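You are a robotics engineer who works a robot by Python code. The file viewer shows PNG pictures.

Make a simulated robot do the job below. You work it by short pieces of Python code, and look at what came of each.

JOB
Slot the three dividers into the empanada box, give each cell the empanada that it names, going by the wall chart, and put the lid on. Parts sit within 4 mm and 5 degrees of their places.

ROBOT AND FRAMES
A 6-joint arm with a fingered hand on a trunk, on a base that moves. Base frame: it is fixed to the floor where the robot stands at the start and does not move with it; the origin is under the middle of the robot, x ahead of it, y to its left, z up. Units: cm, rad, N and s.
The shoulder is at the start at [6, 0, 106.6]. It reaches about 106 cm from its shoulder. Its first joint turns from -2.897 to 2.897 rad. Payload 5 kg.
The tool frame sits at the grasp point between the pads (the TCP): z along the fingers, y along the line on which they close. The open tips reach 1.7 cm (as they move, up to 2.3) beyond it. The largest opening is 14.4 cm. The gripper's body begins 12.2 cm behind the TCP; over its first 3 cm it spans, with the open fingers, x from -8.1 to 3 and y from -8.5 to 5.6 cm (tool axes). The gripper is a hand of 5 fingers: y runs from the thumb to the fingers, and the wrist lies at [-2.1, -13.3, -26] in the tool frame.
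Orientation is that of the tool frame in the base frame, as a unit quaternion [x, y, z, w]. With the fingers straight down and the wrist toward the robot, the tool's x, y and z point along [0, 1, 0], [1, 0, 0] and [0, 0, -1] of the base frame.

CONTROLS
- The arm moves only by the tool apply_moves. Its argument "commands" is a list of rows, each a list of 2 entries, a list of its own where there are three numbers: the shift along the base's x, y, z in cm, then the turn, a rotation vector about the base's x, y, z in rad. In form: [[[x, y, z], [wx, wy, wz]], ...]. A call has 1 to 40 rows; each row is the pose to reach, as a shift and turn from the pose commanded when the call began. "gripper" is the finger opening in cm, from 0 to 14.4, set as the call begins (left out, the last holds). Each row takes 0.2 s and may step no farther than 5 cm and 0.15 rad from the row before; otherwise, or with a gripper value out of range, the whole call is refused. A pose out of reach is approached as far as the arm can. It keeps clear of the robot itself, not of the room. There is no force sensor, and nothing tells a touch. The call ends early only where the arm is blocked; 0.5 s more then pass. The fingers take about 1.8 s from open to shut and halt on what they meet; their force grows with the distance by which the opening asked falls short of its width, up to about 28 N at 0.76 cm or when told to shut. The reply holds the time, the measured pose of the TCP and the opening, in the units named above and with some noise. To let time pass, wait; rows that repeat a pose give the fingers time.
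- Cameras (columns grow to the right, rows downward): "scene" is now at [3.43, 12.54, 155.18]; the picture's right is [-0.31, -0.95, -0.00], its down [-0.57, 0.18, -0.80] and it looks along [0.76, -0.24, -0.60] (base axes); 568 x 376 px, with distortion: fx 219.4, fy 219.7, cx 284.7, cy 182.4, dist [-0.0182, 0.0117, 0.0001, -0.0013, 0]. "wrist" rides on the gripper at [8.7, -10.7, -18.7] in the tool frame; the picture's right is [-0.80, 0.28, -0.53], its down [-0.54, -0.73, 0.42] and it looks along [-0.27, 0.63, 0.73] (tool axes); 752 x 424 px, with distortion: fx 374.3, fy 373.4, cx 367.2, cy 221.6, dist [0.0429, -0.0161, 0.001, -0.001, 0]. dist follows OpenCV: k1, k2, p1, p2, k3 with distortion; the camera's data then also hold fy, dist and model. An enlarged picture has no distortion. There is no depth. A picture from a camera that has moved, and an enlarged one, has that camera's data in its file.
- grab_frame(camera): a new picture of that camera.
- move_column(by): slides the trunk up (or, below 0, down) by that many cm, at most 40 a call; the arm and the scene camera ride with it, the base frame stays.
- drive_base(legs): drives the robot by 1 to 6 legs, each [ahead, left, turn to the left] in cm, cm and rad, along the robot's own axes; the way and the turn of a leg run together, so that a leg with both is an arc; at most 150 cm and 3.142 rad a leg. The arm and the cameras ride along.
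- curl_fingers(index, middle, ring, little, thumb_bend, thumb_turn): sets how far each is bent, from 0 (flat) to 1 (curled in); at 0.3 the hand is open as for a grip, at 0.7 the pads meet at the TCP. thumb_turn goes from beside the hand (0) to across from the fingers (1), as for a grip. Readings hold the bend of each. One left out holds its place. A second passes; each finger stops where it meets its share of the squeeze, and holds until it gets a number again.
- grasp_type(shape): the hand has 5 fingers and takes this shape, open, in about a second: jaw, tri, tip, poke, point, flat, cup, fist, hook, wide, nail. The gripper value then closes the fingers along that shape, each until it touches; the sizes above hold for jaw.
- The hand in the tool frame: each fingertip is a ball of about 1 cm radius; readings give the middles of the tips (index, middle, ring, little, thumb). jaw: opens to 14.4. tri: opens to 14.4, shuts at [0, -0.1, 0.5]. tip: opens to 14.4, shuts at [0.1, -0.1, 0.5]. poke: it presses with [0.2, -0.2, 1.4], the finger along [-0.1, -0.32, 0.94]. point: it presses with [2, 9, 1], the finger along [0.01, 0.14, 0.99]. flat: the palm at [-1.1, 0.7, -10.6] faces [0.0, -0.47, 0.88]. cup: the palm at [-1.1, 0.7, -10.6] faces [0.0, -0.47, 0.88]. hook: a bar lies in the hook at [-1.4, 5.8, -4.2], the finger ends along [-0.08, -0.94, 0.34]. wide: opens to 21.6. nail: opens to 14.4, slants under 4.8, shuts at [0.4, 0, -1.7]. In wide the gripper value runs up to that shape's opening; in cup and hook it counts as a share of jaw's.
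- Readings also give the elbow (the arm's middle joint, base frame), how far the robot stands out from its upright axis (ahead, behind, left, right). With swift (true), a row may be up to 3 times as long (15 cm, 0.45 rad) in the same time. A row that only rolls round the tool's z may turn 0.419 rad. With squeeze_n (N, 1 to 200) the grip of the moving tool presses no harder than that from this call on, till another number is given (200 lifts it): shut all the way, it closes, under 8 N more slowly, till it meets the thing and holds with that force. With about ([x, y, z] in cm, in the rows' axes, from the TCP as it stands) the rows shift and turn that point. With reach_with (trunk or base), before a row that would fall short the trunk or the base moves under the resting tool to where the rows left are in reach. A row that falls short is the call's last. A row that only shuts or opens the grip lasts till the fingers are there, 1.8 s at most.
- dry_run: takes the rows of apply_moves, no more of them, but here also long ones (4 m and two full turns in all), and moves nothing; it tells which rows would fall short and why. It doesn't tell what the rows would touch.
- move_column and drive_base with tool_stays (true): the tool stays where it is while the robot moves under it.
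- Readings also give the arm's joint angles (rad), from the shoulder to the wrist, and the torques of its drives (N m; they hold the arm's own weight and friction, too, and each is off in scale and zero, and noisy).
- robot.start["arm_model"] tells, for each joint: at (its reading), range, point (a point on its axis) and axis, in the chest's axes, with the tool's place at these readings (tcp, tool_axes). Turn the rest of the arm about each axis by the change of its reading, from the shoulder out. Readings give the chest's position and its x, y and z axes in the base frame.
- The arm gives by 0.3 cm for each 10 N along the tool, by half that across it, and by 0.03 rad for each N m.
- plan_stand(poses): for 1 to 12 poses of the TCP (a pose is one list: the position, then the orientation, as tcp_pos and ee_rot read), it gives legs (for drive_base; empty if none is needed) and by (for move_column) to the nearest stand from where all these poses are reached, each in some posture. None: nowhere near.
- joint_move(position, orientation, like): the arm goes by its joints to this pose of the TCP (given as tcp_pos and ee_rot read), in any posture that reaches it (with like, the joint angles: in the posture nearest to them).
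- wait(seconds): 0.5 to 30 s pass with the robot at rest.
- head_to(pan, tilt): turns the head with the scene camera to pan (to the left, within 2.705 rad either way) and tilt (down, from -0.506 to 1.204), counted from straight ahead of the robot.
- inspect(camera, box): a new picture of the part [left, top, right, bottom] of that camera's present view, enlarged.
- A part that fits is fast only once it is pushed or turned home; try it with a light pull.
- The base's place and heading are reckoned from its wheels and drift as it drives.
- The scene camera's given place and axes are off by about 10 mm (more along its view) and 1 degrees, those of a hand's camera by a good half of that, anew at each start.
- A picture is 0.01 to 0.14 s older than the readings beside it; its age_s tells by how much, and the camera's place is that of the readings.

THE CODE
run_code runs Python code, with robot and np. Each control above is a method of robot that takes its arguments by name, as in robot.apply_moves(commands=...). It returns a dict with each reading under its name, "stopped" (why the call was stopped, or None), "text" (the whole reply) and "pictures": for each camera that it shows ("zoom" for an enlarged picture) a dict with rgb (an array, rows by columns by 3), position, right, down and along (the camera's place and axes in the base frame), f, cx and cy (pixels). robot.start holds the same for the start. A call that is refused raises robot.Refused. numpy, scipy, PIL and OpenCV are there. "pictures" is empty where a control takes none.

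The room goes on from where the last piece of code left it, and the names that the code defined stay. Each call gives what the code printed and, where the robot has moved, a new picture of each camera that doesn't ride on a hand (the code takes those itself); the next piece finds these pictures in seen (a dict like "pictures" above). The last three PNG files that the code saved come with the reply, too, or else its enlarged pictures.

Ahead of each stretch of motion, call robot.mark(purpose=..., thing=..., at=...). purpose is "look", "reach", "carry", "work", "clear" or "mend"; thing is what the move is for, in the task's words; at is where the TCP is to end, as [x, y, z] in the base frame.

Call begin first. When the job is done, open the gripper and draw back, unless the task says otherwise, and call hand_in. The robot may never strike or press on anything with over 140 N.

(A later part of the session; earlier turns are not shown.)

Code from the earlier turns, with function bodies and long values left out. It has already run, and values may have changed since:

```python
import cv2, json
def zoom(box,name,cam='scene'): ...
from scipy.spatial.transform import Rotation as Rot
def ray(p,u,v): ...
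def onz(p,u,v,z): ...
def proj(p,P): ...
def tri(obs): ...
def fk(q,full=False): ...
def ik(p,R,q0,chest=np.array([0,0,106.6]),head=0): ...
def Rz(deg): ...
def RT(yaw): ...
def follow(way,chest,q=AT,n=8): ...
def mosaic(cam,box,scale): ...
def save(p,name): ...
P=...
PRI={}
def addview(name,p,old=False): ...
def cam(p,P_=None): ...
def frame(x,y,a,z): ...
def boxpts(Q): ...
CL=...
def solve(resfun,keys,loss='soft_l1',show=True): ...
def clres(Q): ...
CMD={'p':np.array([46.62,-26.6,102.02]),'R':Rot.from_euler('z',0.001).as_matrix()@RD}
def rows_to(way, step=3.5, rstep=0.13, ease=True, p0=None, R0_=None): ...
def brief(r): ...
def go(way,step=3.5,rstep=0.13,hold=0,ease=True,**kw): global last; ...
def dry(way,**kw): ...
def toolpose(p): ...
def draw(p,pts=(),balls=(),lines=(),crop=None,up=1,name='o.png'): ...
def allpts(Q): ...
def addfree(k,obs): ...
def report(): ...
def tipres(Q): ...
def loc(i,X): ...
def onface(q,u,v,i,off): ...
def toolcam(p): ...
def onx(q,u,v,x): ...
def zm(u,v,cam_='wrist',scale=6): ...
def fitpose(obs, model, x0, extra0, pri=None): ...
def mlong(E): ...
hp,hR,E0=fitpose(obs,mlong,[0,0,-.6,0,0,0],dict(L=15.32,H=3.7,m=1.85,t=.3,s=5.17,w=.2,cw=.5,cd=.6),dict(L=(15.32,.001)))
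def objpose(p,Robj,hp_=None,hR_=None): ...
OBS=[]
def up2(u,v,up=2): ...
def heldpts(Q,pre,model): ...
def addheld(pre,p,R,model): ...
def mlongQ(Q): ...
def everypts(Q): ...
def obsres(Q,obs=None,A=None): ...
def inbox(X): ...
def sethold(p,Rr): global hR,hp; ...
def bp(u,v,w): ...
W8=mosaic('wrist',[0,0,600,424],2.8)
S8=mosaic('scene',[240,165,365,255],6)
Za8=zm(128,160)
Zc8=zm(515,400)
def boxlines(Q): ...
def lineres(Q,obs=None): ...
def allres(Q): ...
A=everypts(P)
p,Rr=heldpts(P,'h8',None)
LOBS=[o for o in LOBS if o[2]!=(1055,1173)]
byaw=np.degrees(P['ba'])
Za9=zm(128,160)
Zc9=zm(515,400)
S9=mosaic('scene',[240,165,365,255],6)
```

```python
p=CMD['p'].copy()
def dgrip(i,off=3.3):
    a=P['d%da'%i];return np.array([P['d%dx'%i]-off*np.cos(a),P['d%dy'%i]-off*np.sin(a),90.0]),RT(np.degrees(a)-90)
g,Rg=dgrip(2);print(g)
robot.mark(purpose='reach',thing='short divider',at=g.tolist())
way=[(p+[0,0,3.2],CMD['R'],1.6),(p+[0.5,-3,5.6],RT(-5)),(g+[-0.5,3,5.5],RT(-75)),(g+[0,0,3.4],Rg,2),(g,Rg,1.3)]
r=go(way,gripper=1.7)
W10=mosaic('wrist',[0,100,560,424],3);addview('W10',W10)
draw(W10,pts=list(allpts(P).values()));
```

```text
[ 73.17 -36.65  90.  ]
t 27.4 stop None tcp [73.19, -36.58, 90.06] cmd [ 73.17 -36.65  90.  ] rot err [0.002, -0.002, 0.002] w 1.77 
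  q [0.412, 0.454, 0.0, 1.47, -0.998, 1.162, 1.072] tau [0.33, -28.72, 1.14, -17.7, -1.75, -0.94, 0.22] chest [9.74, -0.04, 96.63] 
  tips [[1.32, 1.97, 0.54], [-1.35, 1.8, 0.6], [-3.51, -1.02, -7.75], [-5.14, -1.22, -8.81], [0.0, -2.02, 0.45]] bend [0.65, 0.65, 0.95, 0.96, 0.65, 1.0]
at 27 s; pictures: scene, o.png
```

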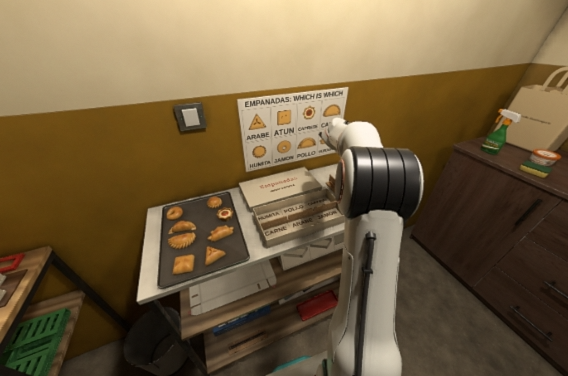

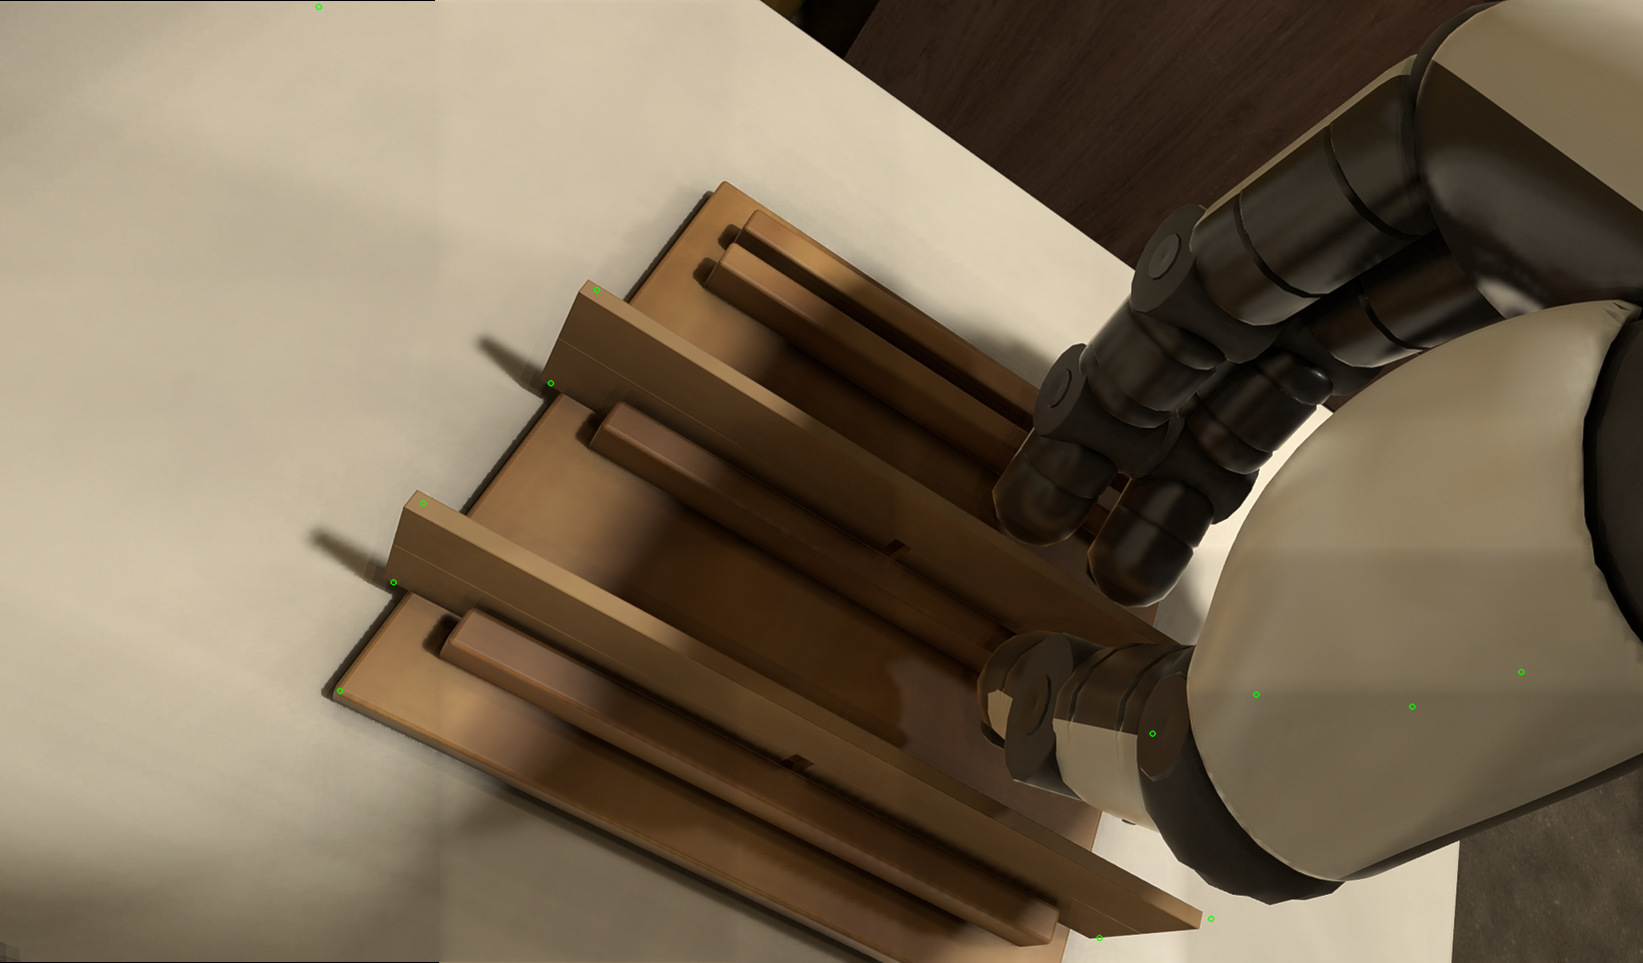

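```python
r=go([(CMD['p'],CMD['R'])],gripper=0,squeeze_n=14)
hp=np.array([3.3,0.0,-0.7]);hR=Rot.from_rotvec(np.radians([2.3,0,2.3])).as_matrix()
p=CMD['p'].copy()
pt,Rt=objpose(bp(0,-5.15,4.05+1.1+3.6),RT(byaw-90+14))
robot.mark(purpose='carry',thing='short divider',at=objpose(bp(0,-5.15,3.7),RT(byaw-90))[0].tolist())
way=[(p+[0,0,2],CMD['R'],1.2),(p+[0,0,5.5],CMD['R'],2.2),(pt+[1,-3,1.6],Rt),(pt,Rt,2)]
r=go(way)
W11=mosaic('wrist',[0,0,600,424],2.8);addview('W11',W11);save(W11,'a.png')
S11=mosaic('scene',[240,165,365,255],6);addview('S11',S11);save(cv2.resize(S11['rgb'],None,fx=2,fy=2,interpolation=cv2.INTER_CUBIC),'o.png')
```

```text
t 28.9 stop None tcp [73.22, -36.63, 90.01] cmd [ 73.17 -36.65  90.  ] rot err [0.002, -0.002, 0.002] w 0.24 
  q [0.414, 0.454, 0.0, 1.47, -0.998, 1.161, 1.072] tau [0.44, -29.17, 0.73, -17.47, -1.42, -0.92, 0.24] chest [9.74, -0.05, 96.63] 
  tips [[1.2, 0.8, 0.45], [-1.24, 0.79, 0.53], [-3.52, -0.99, -8.45], [-5.11, -1.03, -9.45], [-0.02, -1.04, 0.29]] bend [0.7, 0.7, 0.98, 0.99, 0.69, 1.0]
t 32.5 stop None tcp [63.42, -17.19, 94.31] cmd [ 63.33 -17.04  94.51] rot err [0.003, 0.005, -0.004] w 0.1 
  q [0.113, -0.066, 0.0, 2.033, -1.056, 1.138, 1.154] tau [-0.13, -18.14, 1.32, -17.38, -1.85, -0.85, 0.14] chest [9.69, 0.01, 96.63] 
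  tips [[1.25, 0.89, 0.45], [-1.24, 0.79, 0.53], [-3.51, -0.69, -9.36], [-5.16, -0.78, -10.0], [-0.02, -1.04, 0.29]] bend [0.7, 0.7, 1.0, 1.0, 0.69, 1.0]
at 32 s; pictures: scene, a.png, o.png
```

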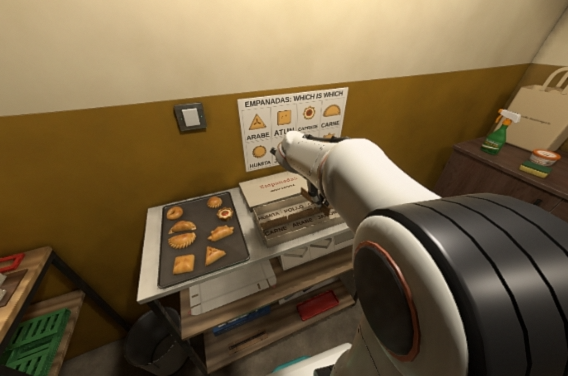

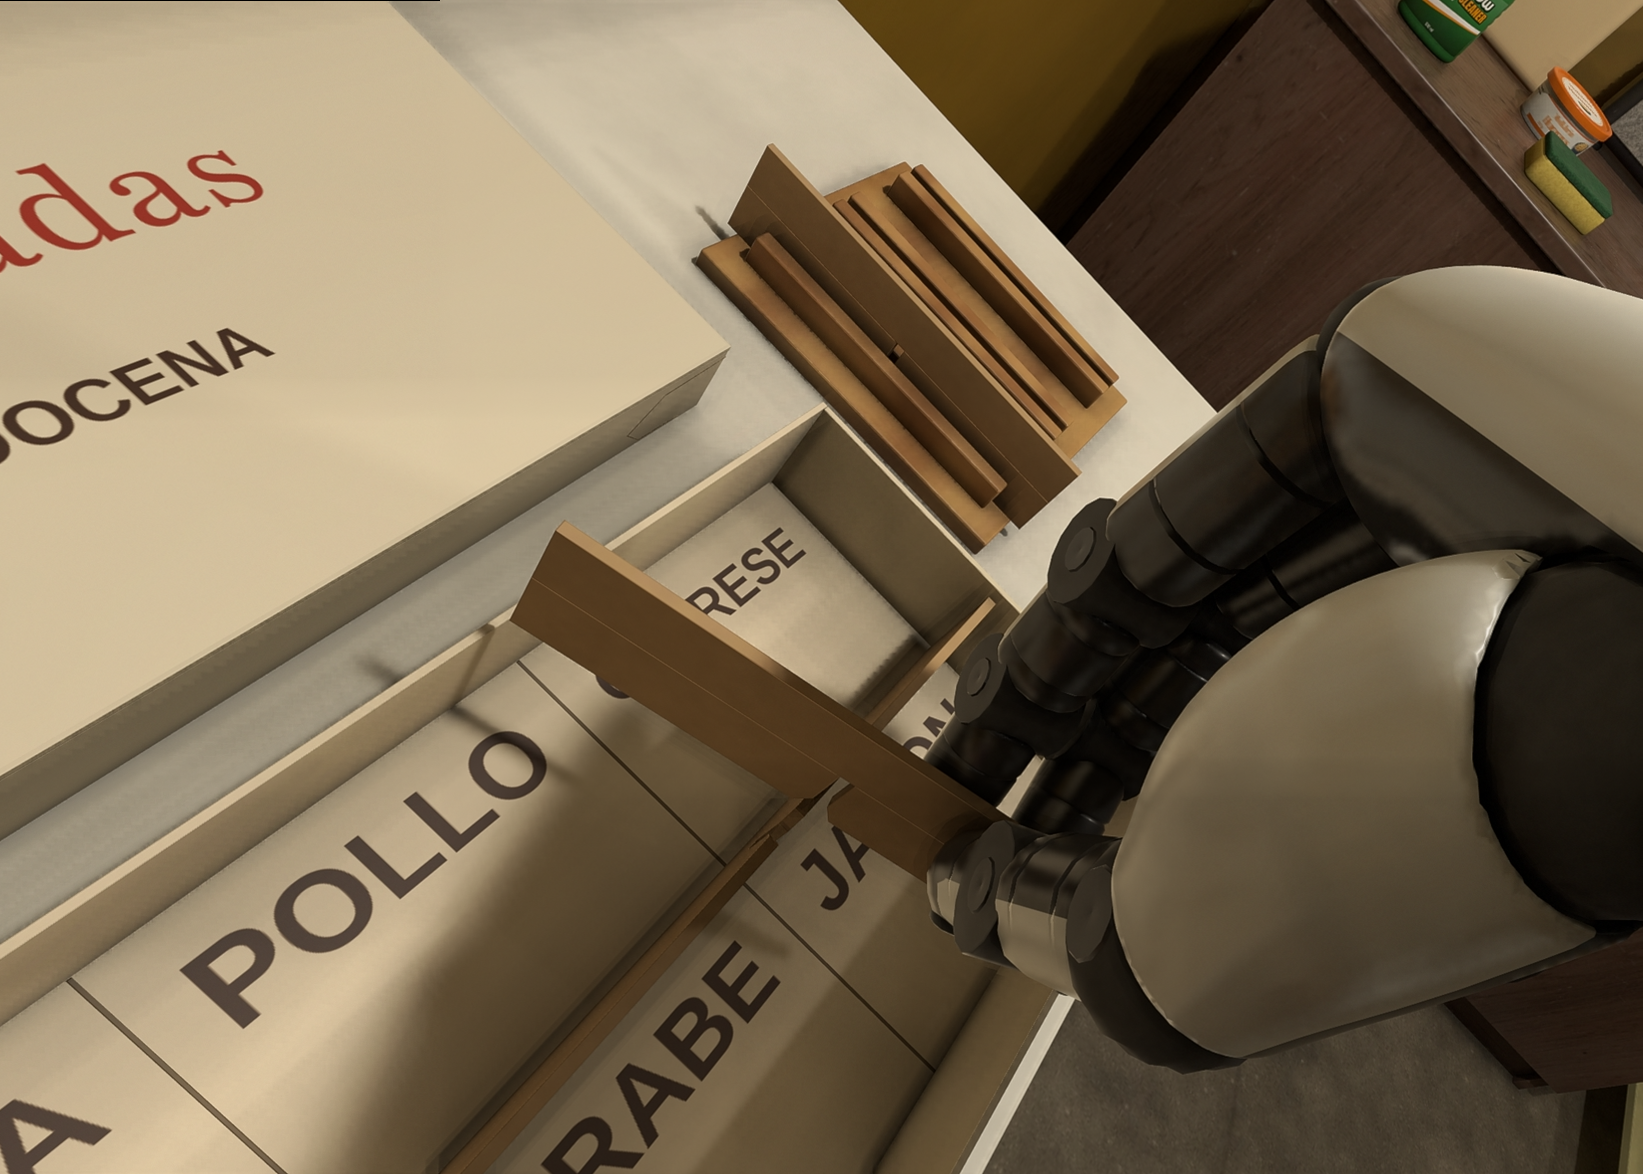

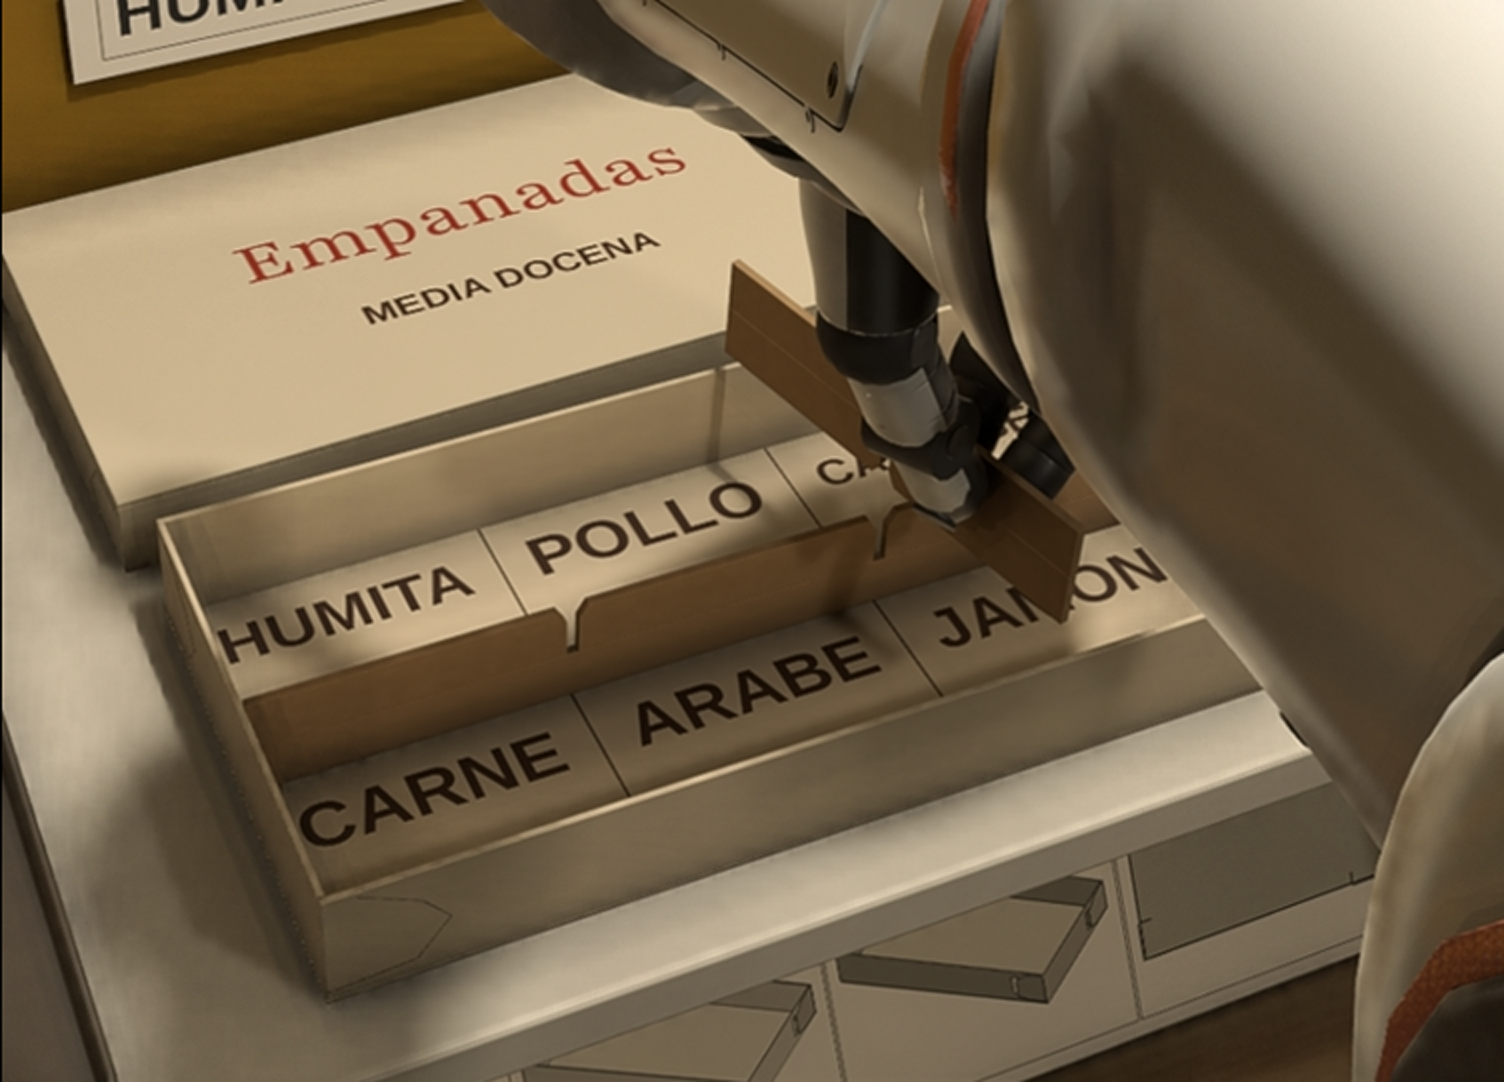

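```python
Za=zm(200,215);Zb=zm(295,295);Za['name']=Zb['name']='W11';save(Za,'a.png');save(Zb,'b.png')
Zb_=cv2.convertScaleAbs(Zb['rgb'],alpha=2);save(Zb_,'b.png')
```

```text
at 32 s; pictures: a.png, b.png
```

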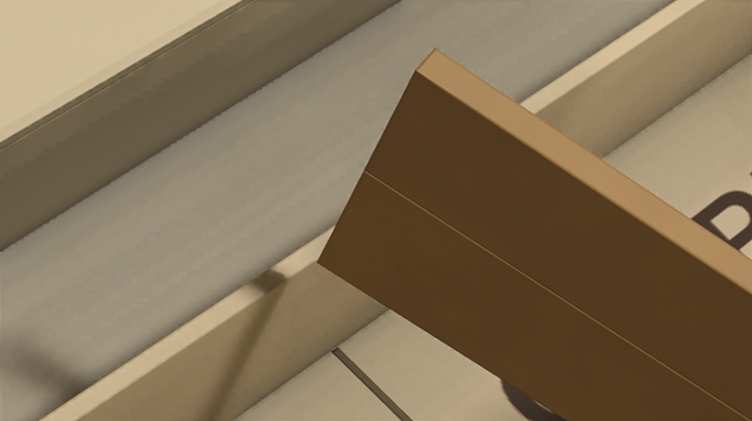

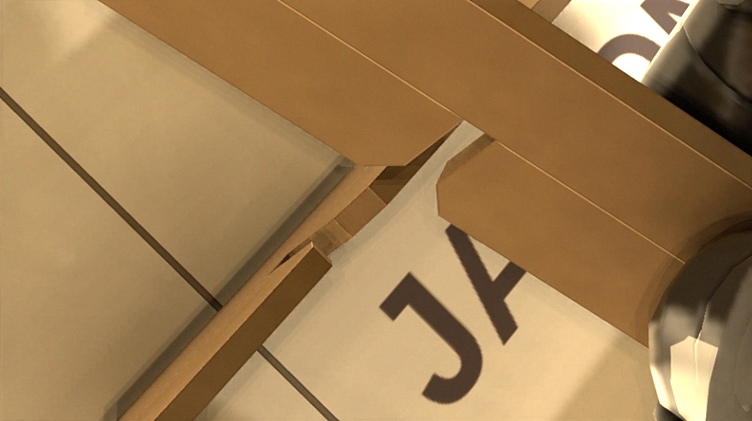

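```python
def mshortQ(Q):
    L,H,m,h,w,cw,cd=Q['dS'],Q['dH'],Q['dm2'],.15,.19,.5,.5
    return dict(Ft=(L,-h,0),Ft2=(L,h,0),Fm=(L,-h,m),Fb=(L,-h,H),Nt=(-L,-h,0),Nt2=(-L,h,0),Nb=(-L,-h,H),s1=(w,-h,m),s2=(-w,-h,m),k1=(w,-h,H-cd),c1=(cw,-h,H),c2=(-cw,-h,H))
P['dm2']=1.75;PRI['dm2']=(1.75,.06)
addheld('h11',CMD['p']+CMD['R']@hp,CMD['R']@hR,mshortQ)
for p,k,uv in [(Za,'Ft',(415,70)),(Za,'Ft2',(436,48)),(Za,'Fm',(365,171)),(Za,'Fb',(317,262)),(Zb,'s1',(463,120)),(Zb,'s2',(495,140)),(Zb,'k1',(405,166)),(Zb,'c1',(358,166)),(Zb,'c2',(439,215))]: OBS.append((p,'h11'+k,uv,1.3))
for k,uv in dict(Ft=(733,262),Fb=(726,354),Nt=(1078,534),Nb=(1061,623)).items(): OBS.append((S11,'h11'+k,up2(*uv),.7))
CL['W11']=dict(FR=(825,403),FRi=(772,482),e2=(518,661),e1=(69,979),lNR=(730,348),lNRb=(697,404),d1F=(771,145),d1N=(1078,474),d1Fb=(728,223),d1Nb=(1018,529))
CL['S11']={k:up2(*v) for k,v in dict(NL=(320,900),FL=(157,520),NLb=(328,1001),lNL=(117,506),lNLb=(126,568),e1=(480,528),e2=(765,448)).items()}
LOBS+=[(W11,'No',(982,1173),1),(W11,'Ni',(957,1173),1),(W11,'Ni',(1059,992),1),(W11,'No',(1073,997),1),(W11,'l2',(935,1071),1),(W11,'l1',(284,1173),1),(W11,'Fo',(0,941),1),(W11,'Fi',(0,960),1.5),(Za,'Fo',(41,420),1.3),(Za,'Fi',(76,420),1.3),(Za,'Fo',(673,0),1.3),(Za,'Fi',(702,0),1.3)]
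s=solve(allres,[k for k in P if k!='dt']);report();print(obsres(P)[-26:].round(1));print(lineres(P).round(1))
A=everypts(P)
for k in('Ft','Fb','Nt','Nb'):print(k,inbox(A['h11'+k]))
p,Rr=heldpts(P,'h11',None);print(inbox(p),inbox(p+Rr@[0,0,3.59]),np.degrees(Rot.from_matrix(Rr@RT(np.degrees(P['ba'])-76).T).as_rotvec()))
for uv in((311,243),(331,265),(369,186),(387,204)): print(inbox(onz(cam(Zb),*uv,P['zt']+P['bf']+P['dH'])))
```

```text
rms 1.0620038657342268 zt 86.484±0.123; bx 65.996±0.057; by -10.736±0.064; ba 0.083±0.002; bL 15.484±0.032; bW 7.785±0.018; bH 4.060±0.025; bt 0.191±0.006; bf 0.105±0.024; bd 5.140±0.012; lx 84.681±0.084; ly -8.612±0.093; la 0.108±0.003; lL 15.862±0.035; lW 8.179±0.029; lH 2.793±0.030; d0x 76.920±0.066; d0y -40.907±0.074; d0a 0.087±0.003; d1x 76.120±0.057; d1y -31.917±0.071; d1a 0.088±0.003; d2x 76.460±0.059; d2y -36.411±0.073; d2a 0.086±0.004; dL 15.225±0.035; dS 7.462±0.018; dH 3.587±0.012; dz 0.673±0.039; ox -0.178±0.103; oy 0.047±0.112; oa 0.001±0.002; w0 -0.137±0.063; w1 0.239±0.066; w2 0.334±0.125; w3 0.004±0.002; w4 0.003±0.001; w5 0.005±0.002; s0 0.725±0.167; s1 -0.485±0.134; s2 -0.188±0.200; s3 0.008±0.001; s4 -0.005±0.002; s5 -0.003±0.002; chartx 96.413±0.112; charty -41.692±0.120; chartz 6.861±0.081; tFRx 96.988±0.121; tFRy -47.532±0.132; tFRz -0.132±0.086; rackFLx 82.994±0.122; rackFLy -29.339±0.093; rackFLz 0.491±0.103; dm 1.823±0.010; ds 5.139±0.019; h7x 66.234±0.060; h7y -10.693±0.068; h7z 95.002±0.123; h7a 0.010±0.002; h7b 0.005±0.004; h7c -0.008±0.003; h8x 65.787±0.059; h8y -10.810±0.068; h8z 90.488±0.123; h8a -0.001±0.002; h8b 0.005±0.003; h8c -0.003±0.003; dm2 1.763±0.017; h11x 66.567±0.051; h11y -16.046±0.065; h11z 95.036±0.124; h11a 0.022±0.004; h11b -0.000±0.004; h11c -0.000±0.003
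S0 [ 0.02 -0.   -0.01  0.08  0.09  0.09] FR(-0,-2) d0N(-0,-3) d2Nb(-1,3)
W0 [-0.04  0.    0.01  0.12 -0.06 -0.03] FL(-2,-1) d0Nb(-0,-4)
S1 [ 0.01 -0.04  0.02 -0.   -0.03 -0.15] 
W1 [-0.02  0.04  0.08  0.08  0.14 -0.01] NL(-2,1) FR(2,0)
W2 [ 0.11 -0.   -0.06 -0.32 -0.14 -0.42] FR(-0,-4) NR(2,2) d1N(-0,-2) d1Nb(-3,1) d0Fb(-1,2) d1Fb(-1,3)
W3 [ 0.02 -0.05 -0.03 -0.    0.11  0.05] 
S2 [ 0.01 -0.04 -0.   -0.   -0.01 -0.  ] FR(-0,-2)
W7 [ 0.07 -0.08  0.04  0.07  0.02  0.11] d1N(-2,0)
S7 [-0.    0.01 -0.01 -0.    0.01  0.01] FR(-1,-2)
W8 [-0.04  0.02 -0.04 -0.05 -0.08 -0.04] FLi(-2,-1)
S8 [ 0.    0.   -0.02 -0.01 -0.   -0.02] 
W11 [-0.04  0.13  0.04  0.01 -0.01 -0.01] d1N(4,-1) d1Nb(3,-0)
S11 [-0.01  0.01  0.03 -0.01 -0.02  0.03] 
[ 0.8  0.1 -0.2  0.3 -0.5 -0.4 -0.1  0.3  0.2 -0.2 -0.4 -0.   0.1 -0.7  1.3 -0.2 -0.4  0.4 -0.3  1.5 -0.4 -0.9 -0.4 -0.8 -0.9  1.5]
[  0.3  -1.4   0.7  -0.1  -0.2  -1.1  -0.2  -0.6   0.7   0.1  -0.2   0.3  -1.9   2.2  -1.8   0.3  -0.6   1.3 -12.8   0.8  -1.1  -8.5  -0.3   1.3   1.9  -0.9
  -0.7   0.5   2.3   2.4]
Ft [ 7.33 -3.37  8.61]
Fb [ 7.33 -3.29  5.02]
Nt [-7.15 -7.02  8.5 ]
Nb [-7.14 -6.94  4.91]
[ 0.13 -5.34  8.55] [ 0.13 -5.26  4.96] [ 1.26 -0.01  0.14]
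[ 0.3  -4.66  3.69]
[-0.02 -4.65  3.69]
[ 0.26 -5.64  3.69]
[-0.02 -5.64  3.69]
at 32 s; pictures: none, as the robot has not moved
```

```python
LOBS=[o for o in LOBS if not(o[0] is W11 and o[1]=='No')]
sethold(p,Rr);byaw=np.degrees(P['ba']);H=3.59
u0,v0=0.06,-5.145
way=[(*objpose(bp(u0,v0,4.5+H),RT(byaw-76)),0.5),(*objpose(bp(u0,v0,3.65+H),RT(byaw-76)),0.5),(*objpose(bp(u0,v0,3.45+H),RT(byaw-90)),0.5),(*objpose(bp(u0,v0,2.3+H),RT(byaw-90)),0.5)]
r=go(way,rstep=0.07)
W12=mosaic('wrist',[0,0,600,424],2.8);addview('W12',W12);save(W12,'a.png')
S12=mosaic('scene',[240,165,365,255],6);addview('S12',S12);save(cv2.resize(S12['rgb'],None,fx=2,fy=2,interpolation=cv2.INTER_CUBIC),'o.png')
```

```text
hold [ 3.37  0.26 -0.52] [3.48 0.44 2.31]
t 35.0 stop None tcp [63.17, -16.22, 91.86] cmd [ 63.1  -16.05  91.87] rot err [0.001, 0.005, 0.0] w 0.13 
  q [0.04, 0.04, 0.0, 1.991, -1.162, 1.339, 1.382] tau [0.62, -19.64, 1.53, -15.9, -1.93, -0.58, 0.2] chest [9.7, 0.01, 96.63] 
  tips [[1.25, 0.89, 0.45], [-1.24, 0.79, 0.53], [-3.57, -0.7, -9.27], [-5.16, -0.78, -10.0], [-0.02, -1.04, 0.29]] bend [0.7, 0.7, 1.0, 1.0, 0.69, 1.0]
at 35 s; pictures: scene, a.png, o.png
```

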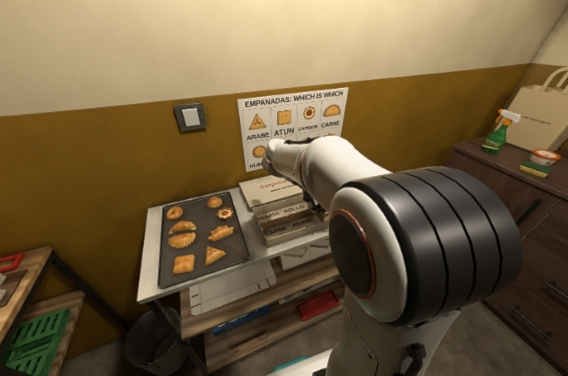

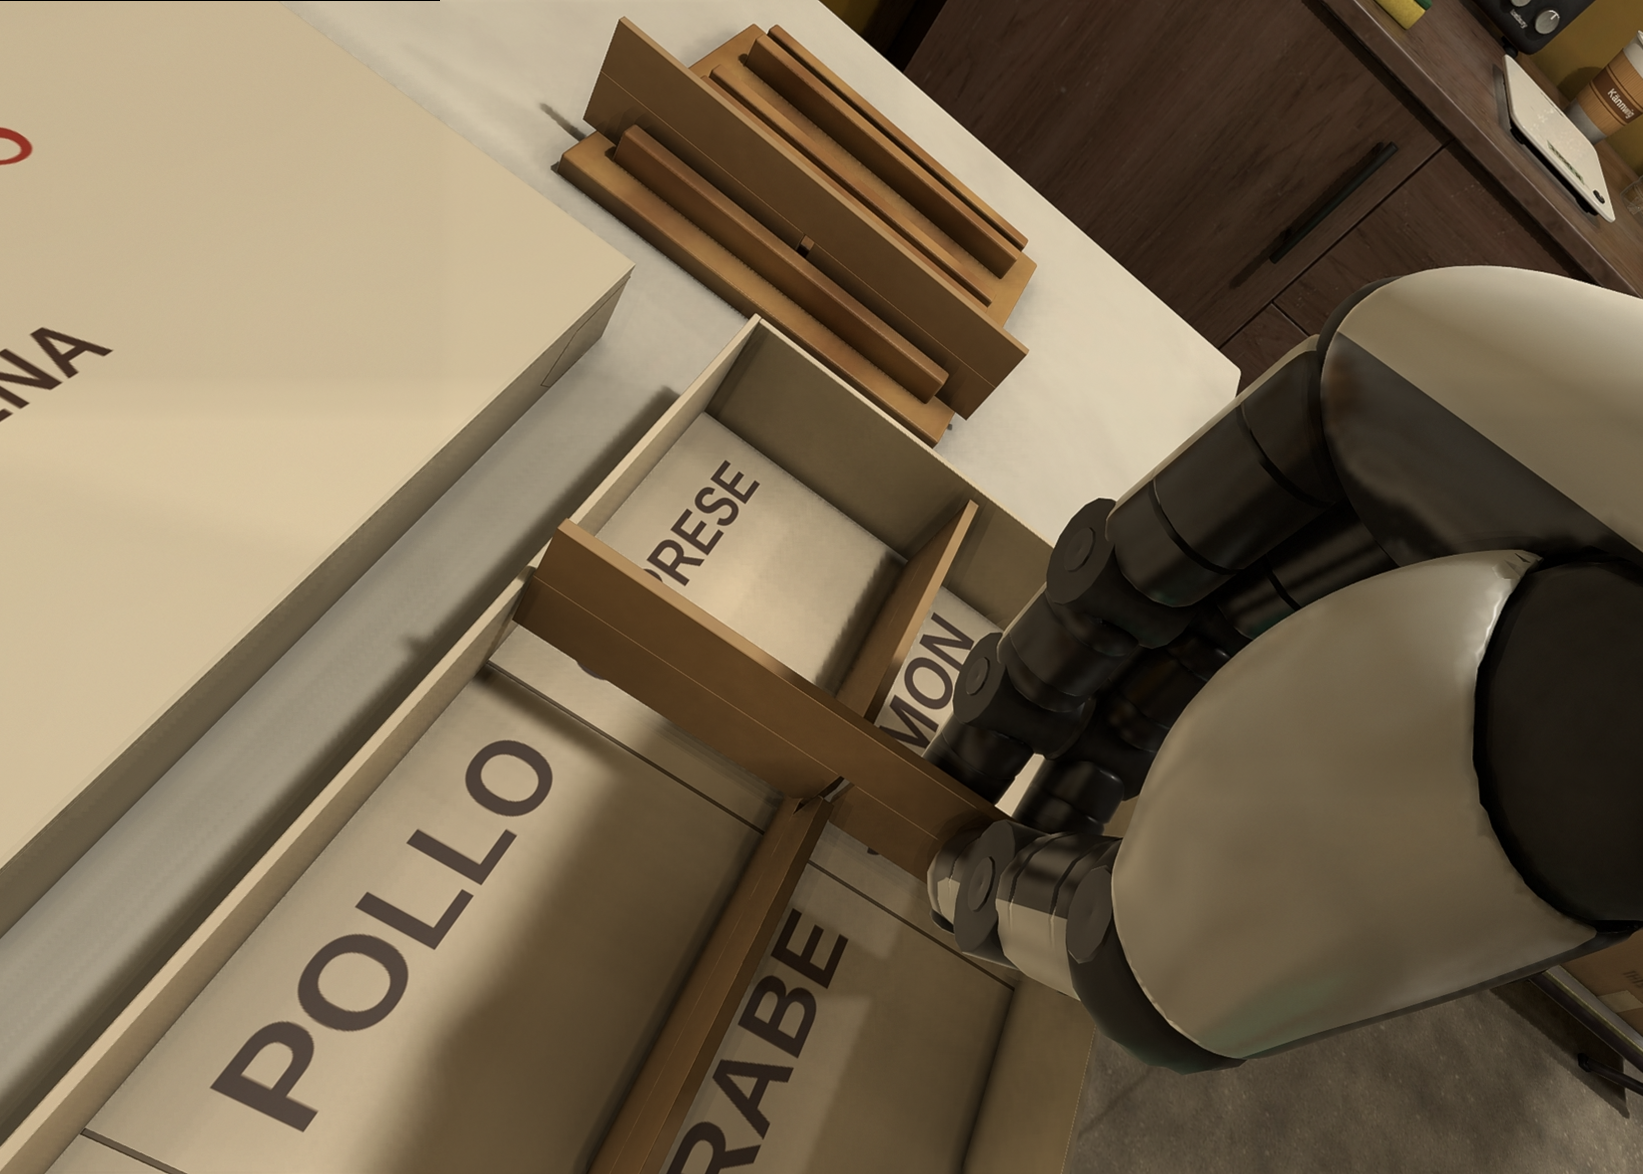

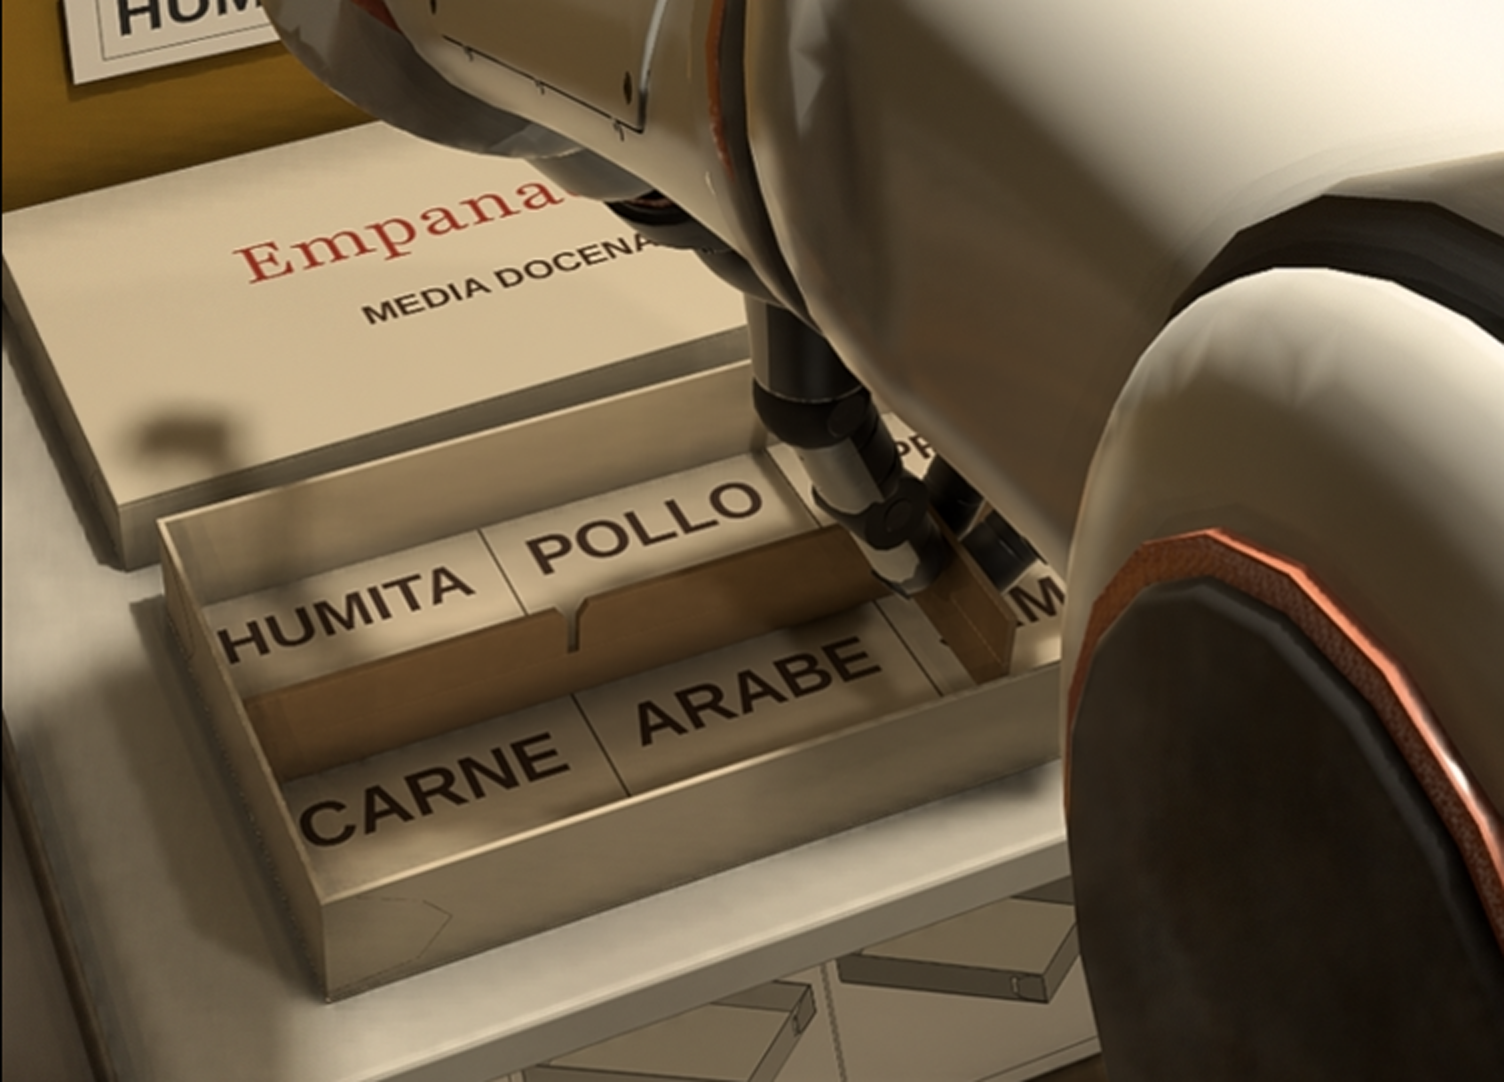

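```python
robot.mark(purpose='work',thing='short divider',at=objpose(bp(u0,v0,0.02+H),RT(byaw-90))[0].tolist())
r=go([(*objpose(bp(u0,v0,0.02+H),RT(byaw-90)),0.5)])
W13=mosaic('wrist',[0,100,500,424],3.2);addview('W13',W13);save(W13,'a.png')
Za=zm(200,215);Zb=zm(295,295);save(Za,'b.png');save(cv2.convertScaleAbs(Zb['rgb'],alpha=2),'c.png')
```

```text
t 36.4 stop None tcp [63.18, -16.14, 89.53] cmd [ 63.1  -16.05  89.59] rot err [0.001, 0.005, 0.0] w 0.13 
  q [0.04, 0.065, 0.0, 2.021, -1.164, 1.288, 1.445] tau [0.98, -19.35, 1.23, -15.37, -1.97, -0.33, 0.3] chest [9.7, 0.01, 96.63] 
  tips [[1.25, 0.89, 0.45], [-1.24, 0.79, 0.53], [-3.57, -0.7, -9.27], [-5.16, -0.78, -10.0], [-0.02, -1.04, 0.29]] bend [0.7, 0.7, 1.0, 1.0, 0.69, 1.0]
at 36 s; pictures: scene, a.png, b.png, c.png
```

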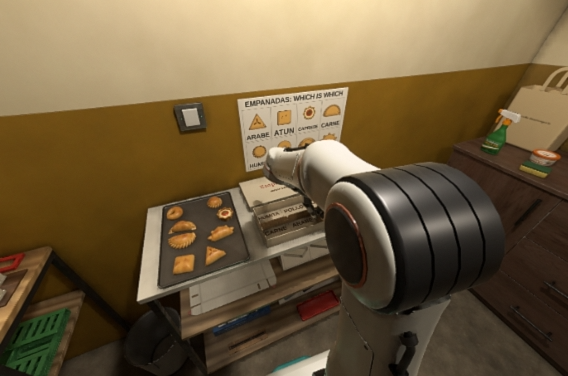

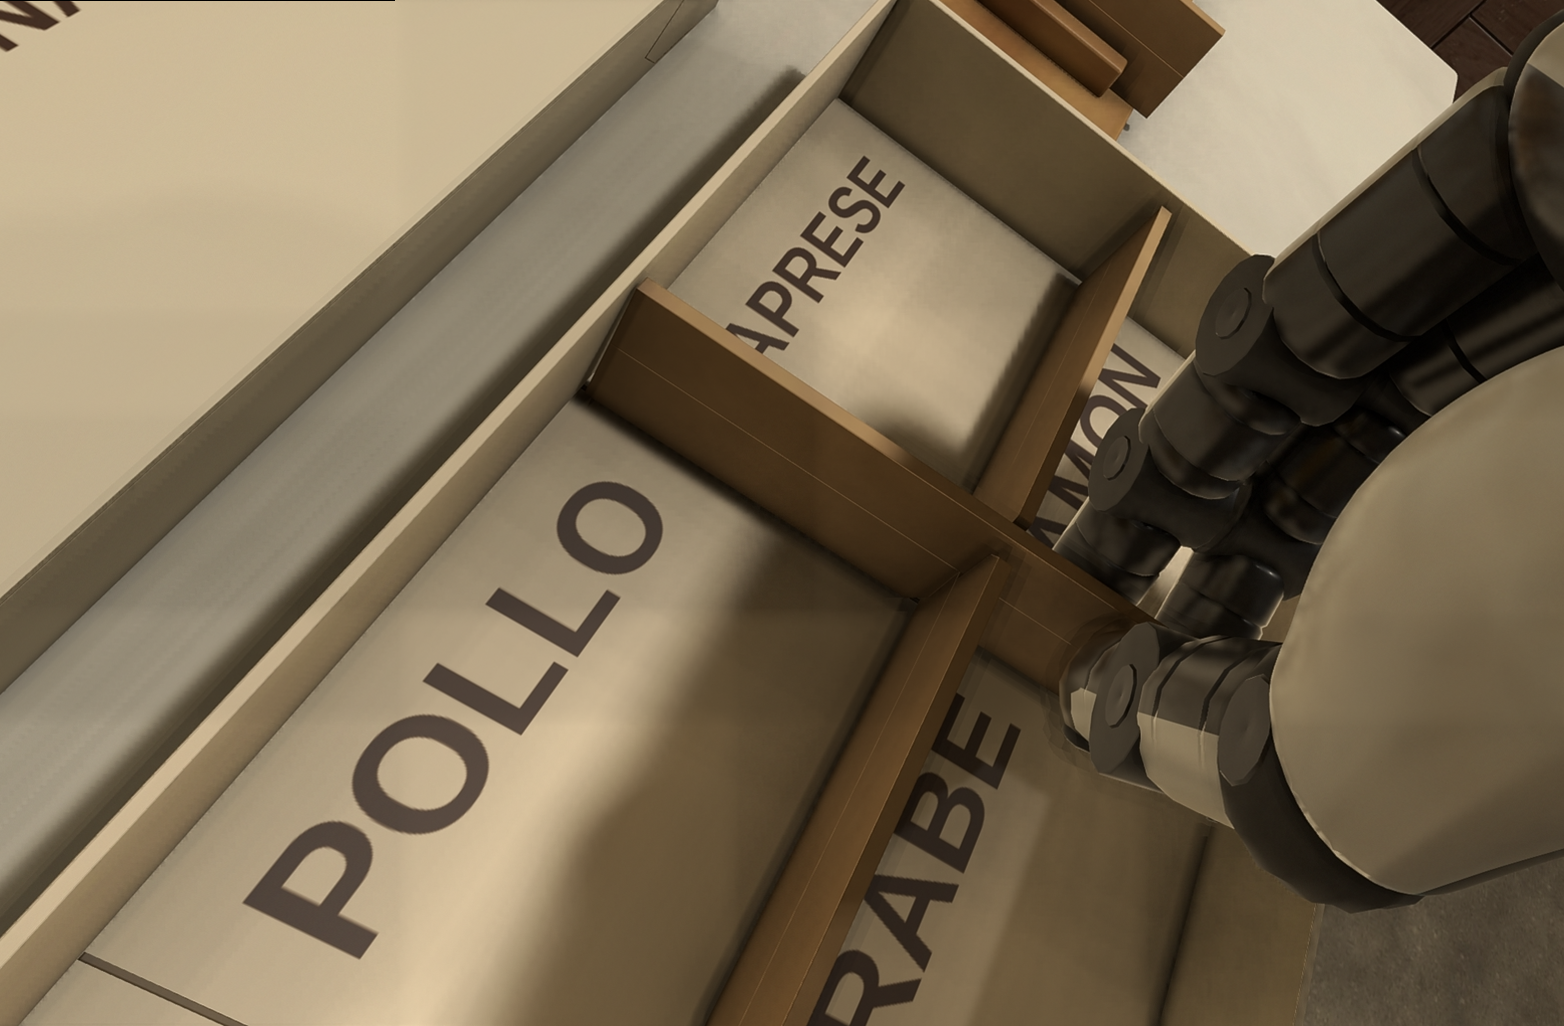

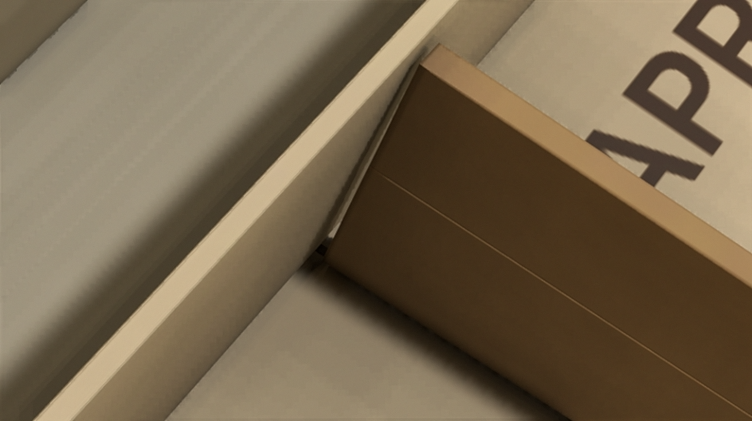

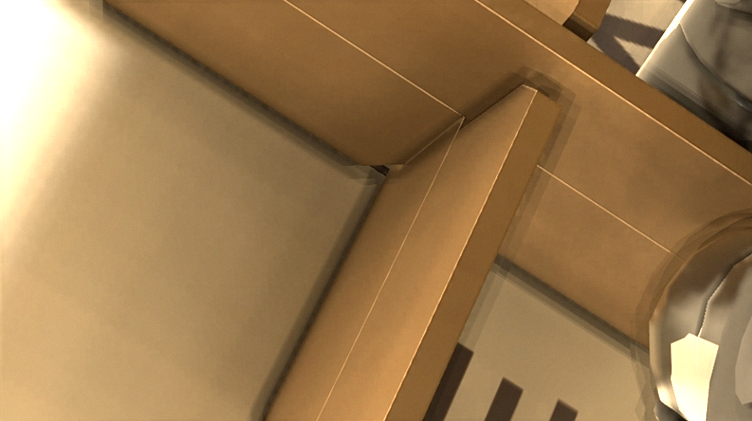

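```python
robot.mark(purpose='clear',thing='short divider',at=(CMD['p']+[0,0,4]).tolist())
r=go([(CMD['p'],CMD['R'])],gripper=1.8)
p=CMD['p'].copy()
g,Rg=dgrip(1);print(g)
robot.mark(purpose='reach',thing='short divider',at=g.tolist())
way=[(p+[0,0,3.2],CMD['R'],1.6),(p+[1.5,-2.5,5.3],Rg),(g+[-1,2,5],Rg),(g+[0,0,3.2],Rg,2),(g,Rg,1.3)]
r=go(way)
W14=mosaic('wrist',[0,100,560,424],3);addview('W14',W14)
draw(W14,pts=list(allpts(P).values()));
S14=mosaic('scene',[240,165,365,255],6);save(cv2.resize(S14['rgb'],None,fx=2,fy=2,interpolation=cv2.INTER_CUBIC),'a.png')
```

```text
t 37.9 stop None tcp [63.17, -16.14, 89.55] cmd [ 63.1  -16.05  89.59] rot err [0.001, 0.005, 0.0] w 1.93 
  q [0.04, 0.065, 0.0, 2.021, -1.164, 1.29, 1.445] tau [0.02, -19.28, 1.21, -15.72, -1.96, -0.27, 0.17] chest [9.7, 0.01, 96.63] 
  tips [[1.15, 1.89, 0.53], [-1.2, 1.93, 0.57], [-3.55, -1.03, -7.95], [-5.21, -1.11, -9.11], [-0.04, -1.9, 0.42]] bend [0.65, 0.65, 0.96, 0.98, 0.64, 1.0]
[ 72.83 -32.21  90.  ]
t 41.5 stop None tcp [72.82, -32.16, 89.87] cmd [ 72.83 -32.21  90.  ] rot err [0.004, 0.002, 0.004] w 1.94 
  q [0.344, 0.403, 0.0, 1.55, -1.023, 1.183, 1.141] tau [0.18, -28.67, 1.86, -16.89, -1.75, -0.86, 0.26] chest [9.73, -0.03, 96.63] 
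  tips [[1.15, 1.89, 0.53], [-1.2, 1.93, 0.57], [-3.6, -0.99, -7.95], [-5.06, -1.17, -8.81], [-0.04, -1.9, 0.42]] bend [0.65, 0.65, 0.95, 0.96, 0.64, 1.0]
at 42 s; pictures: scene, o.png, a.png
```

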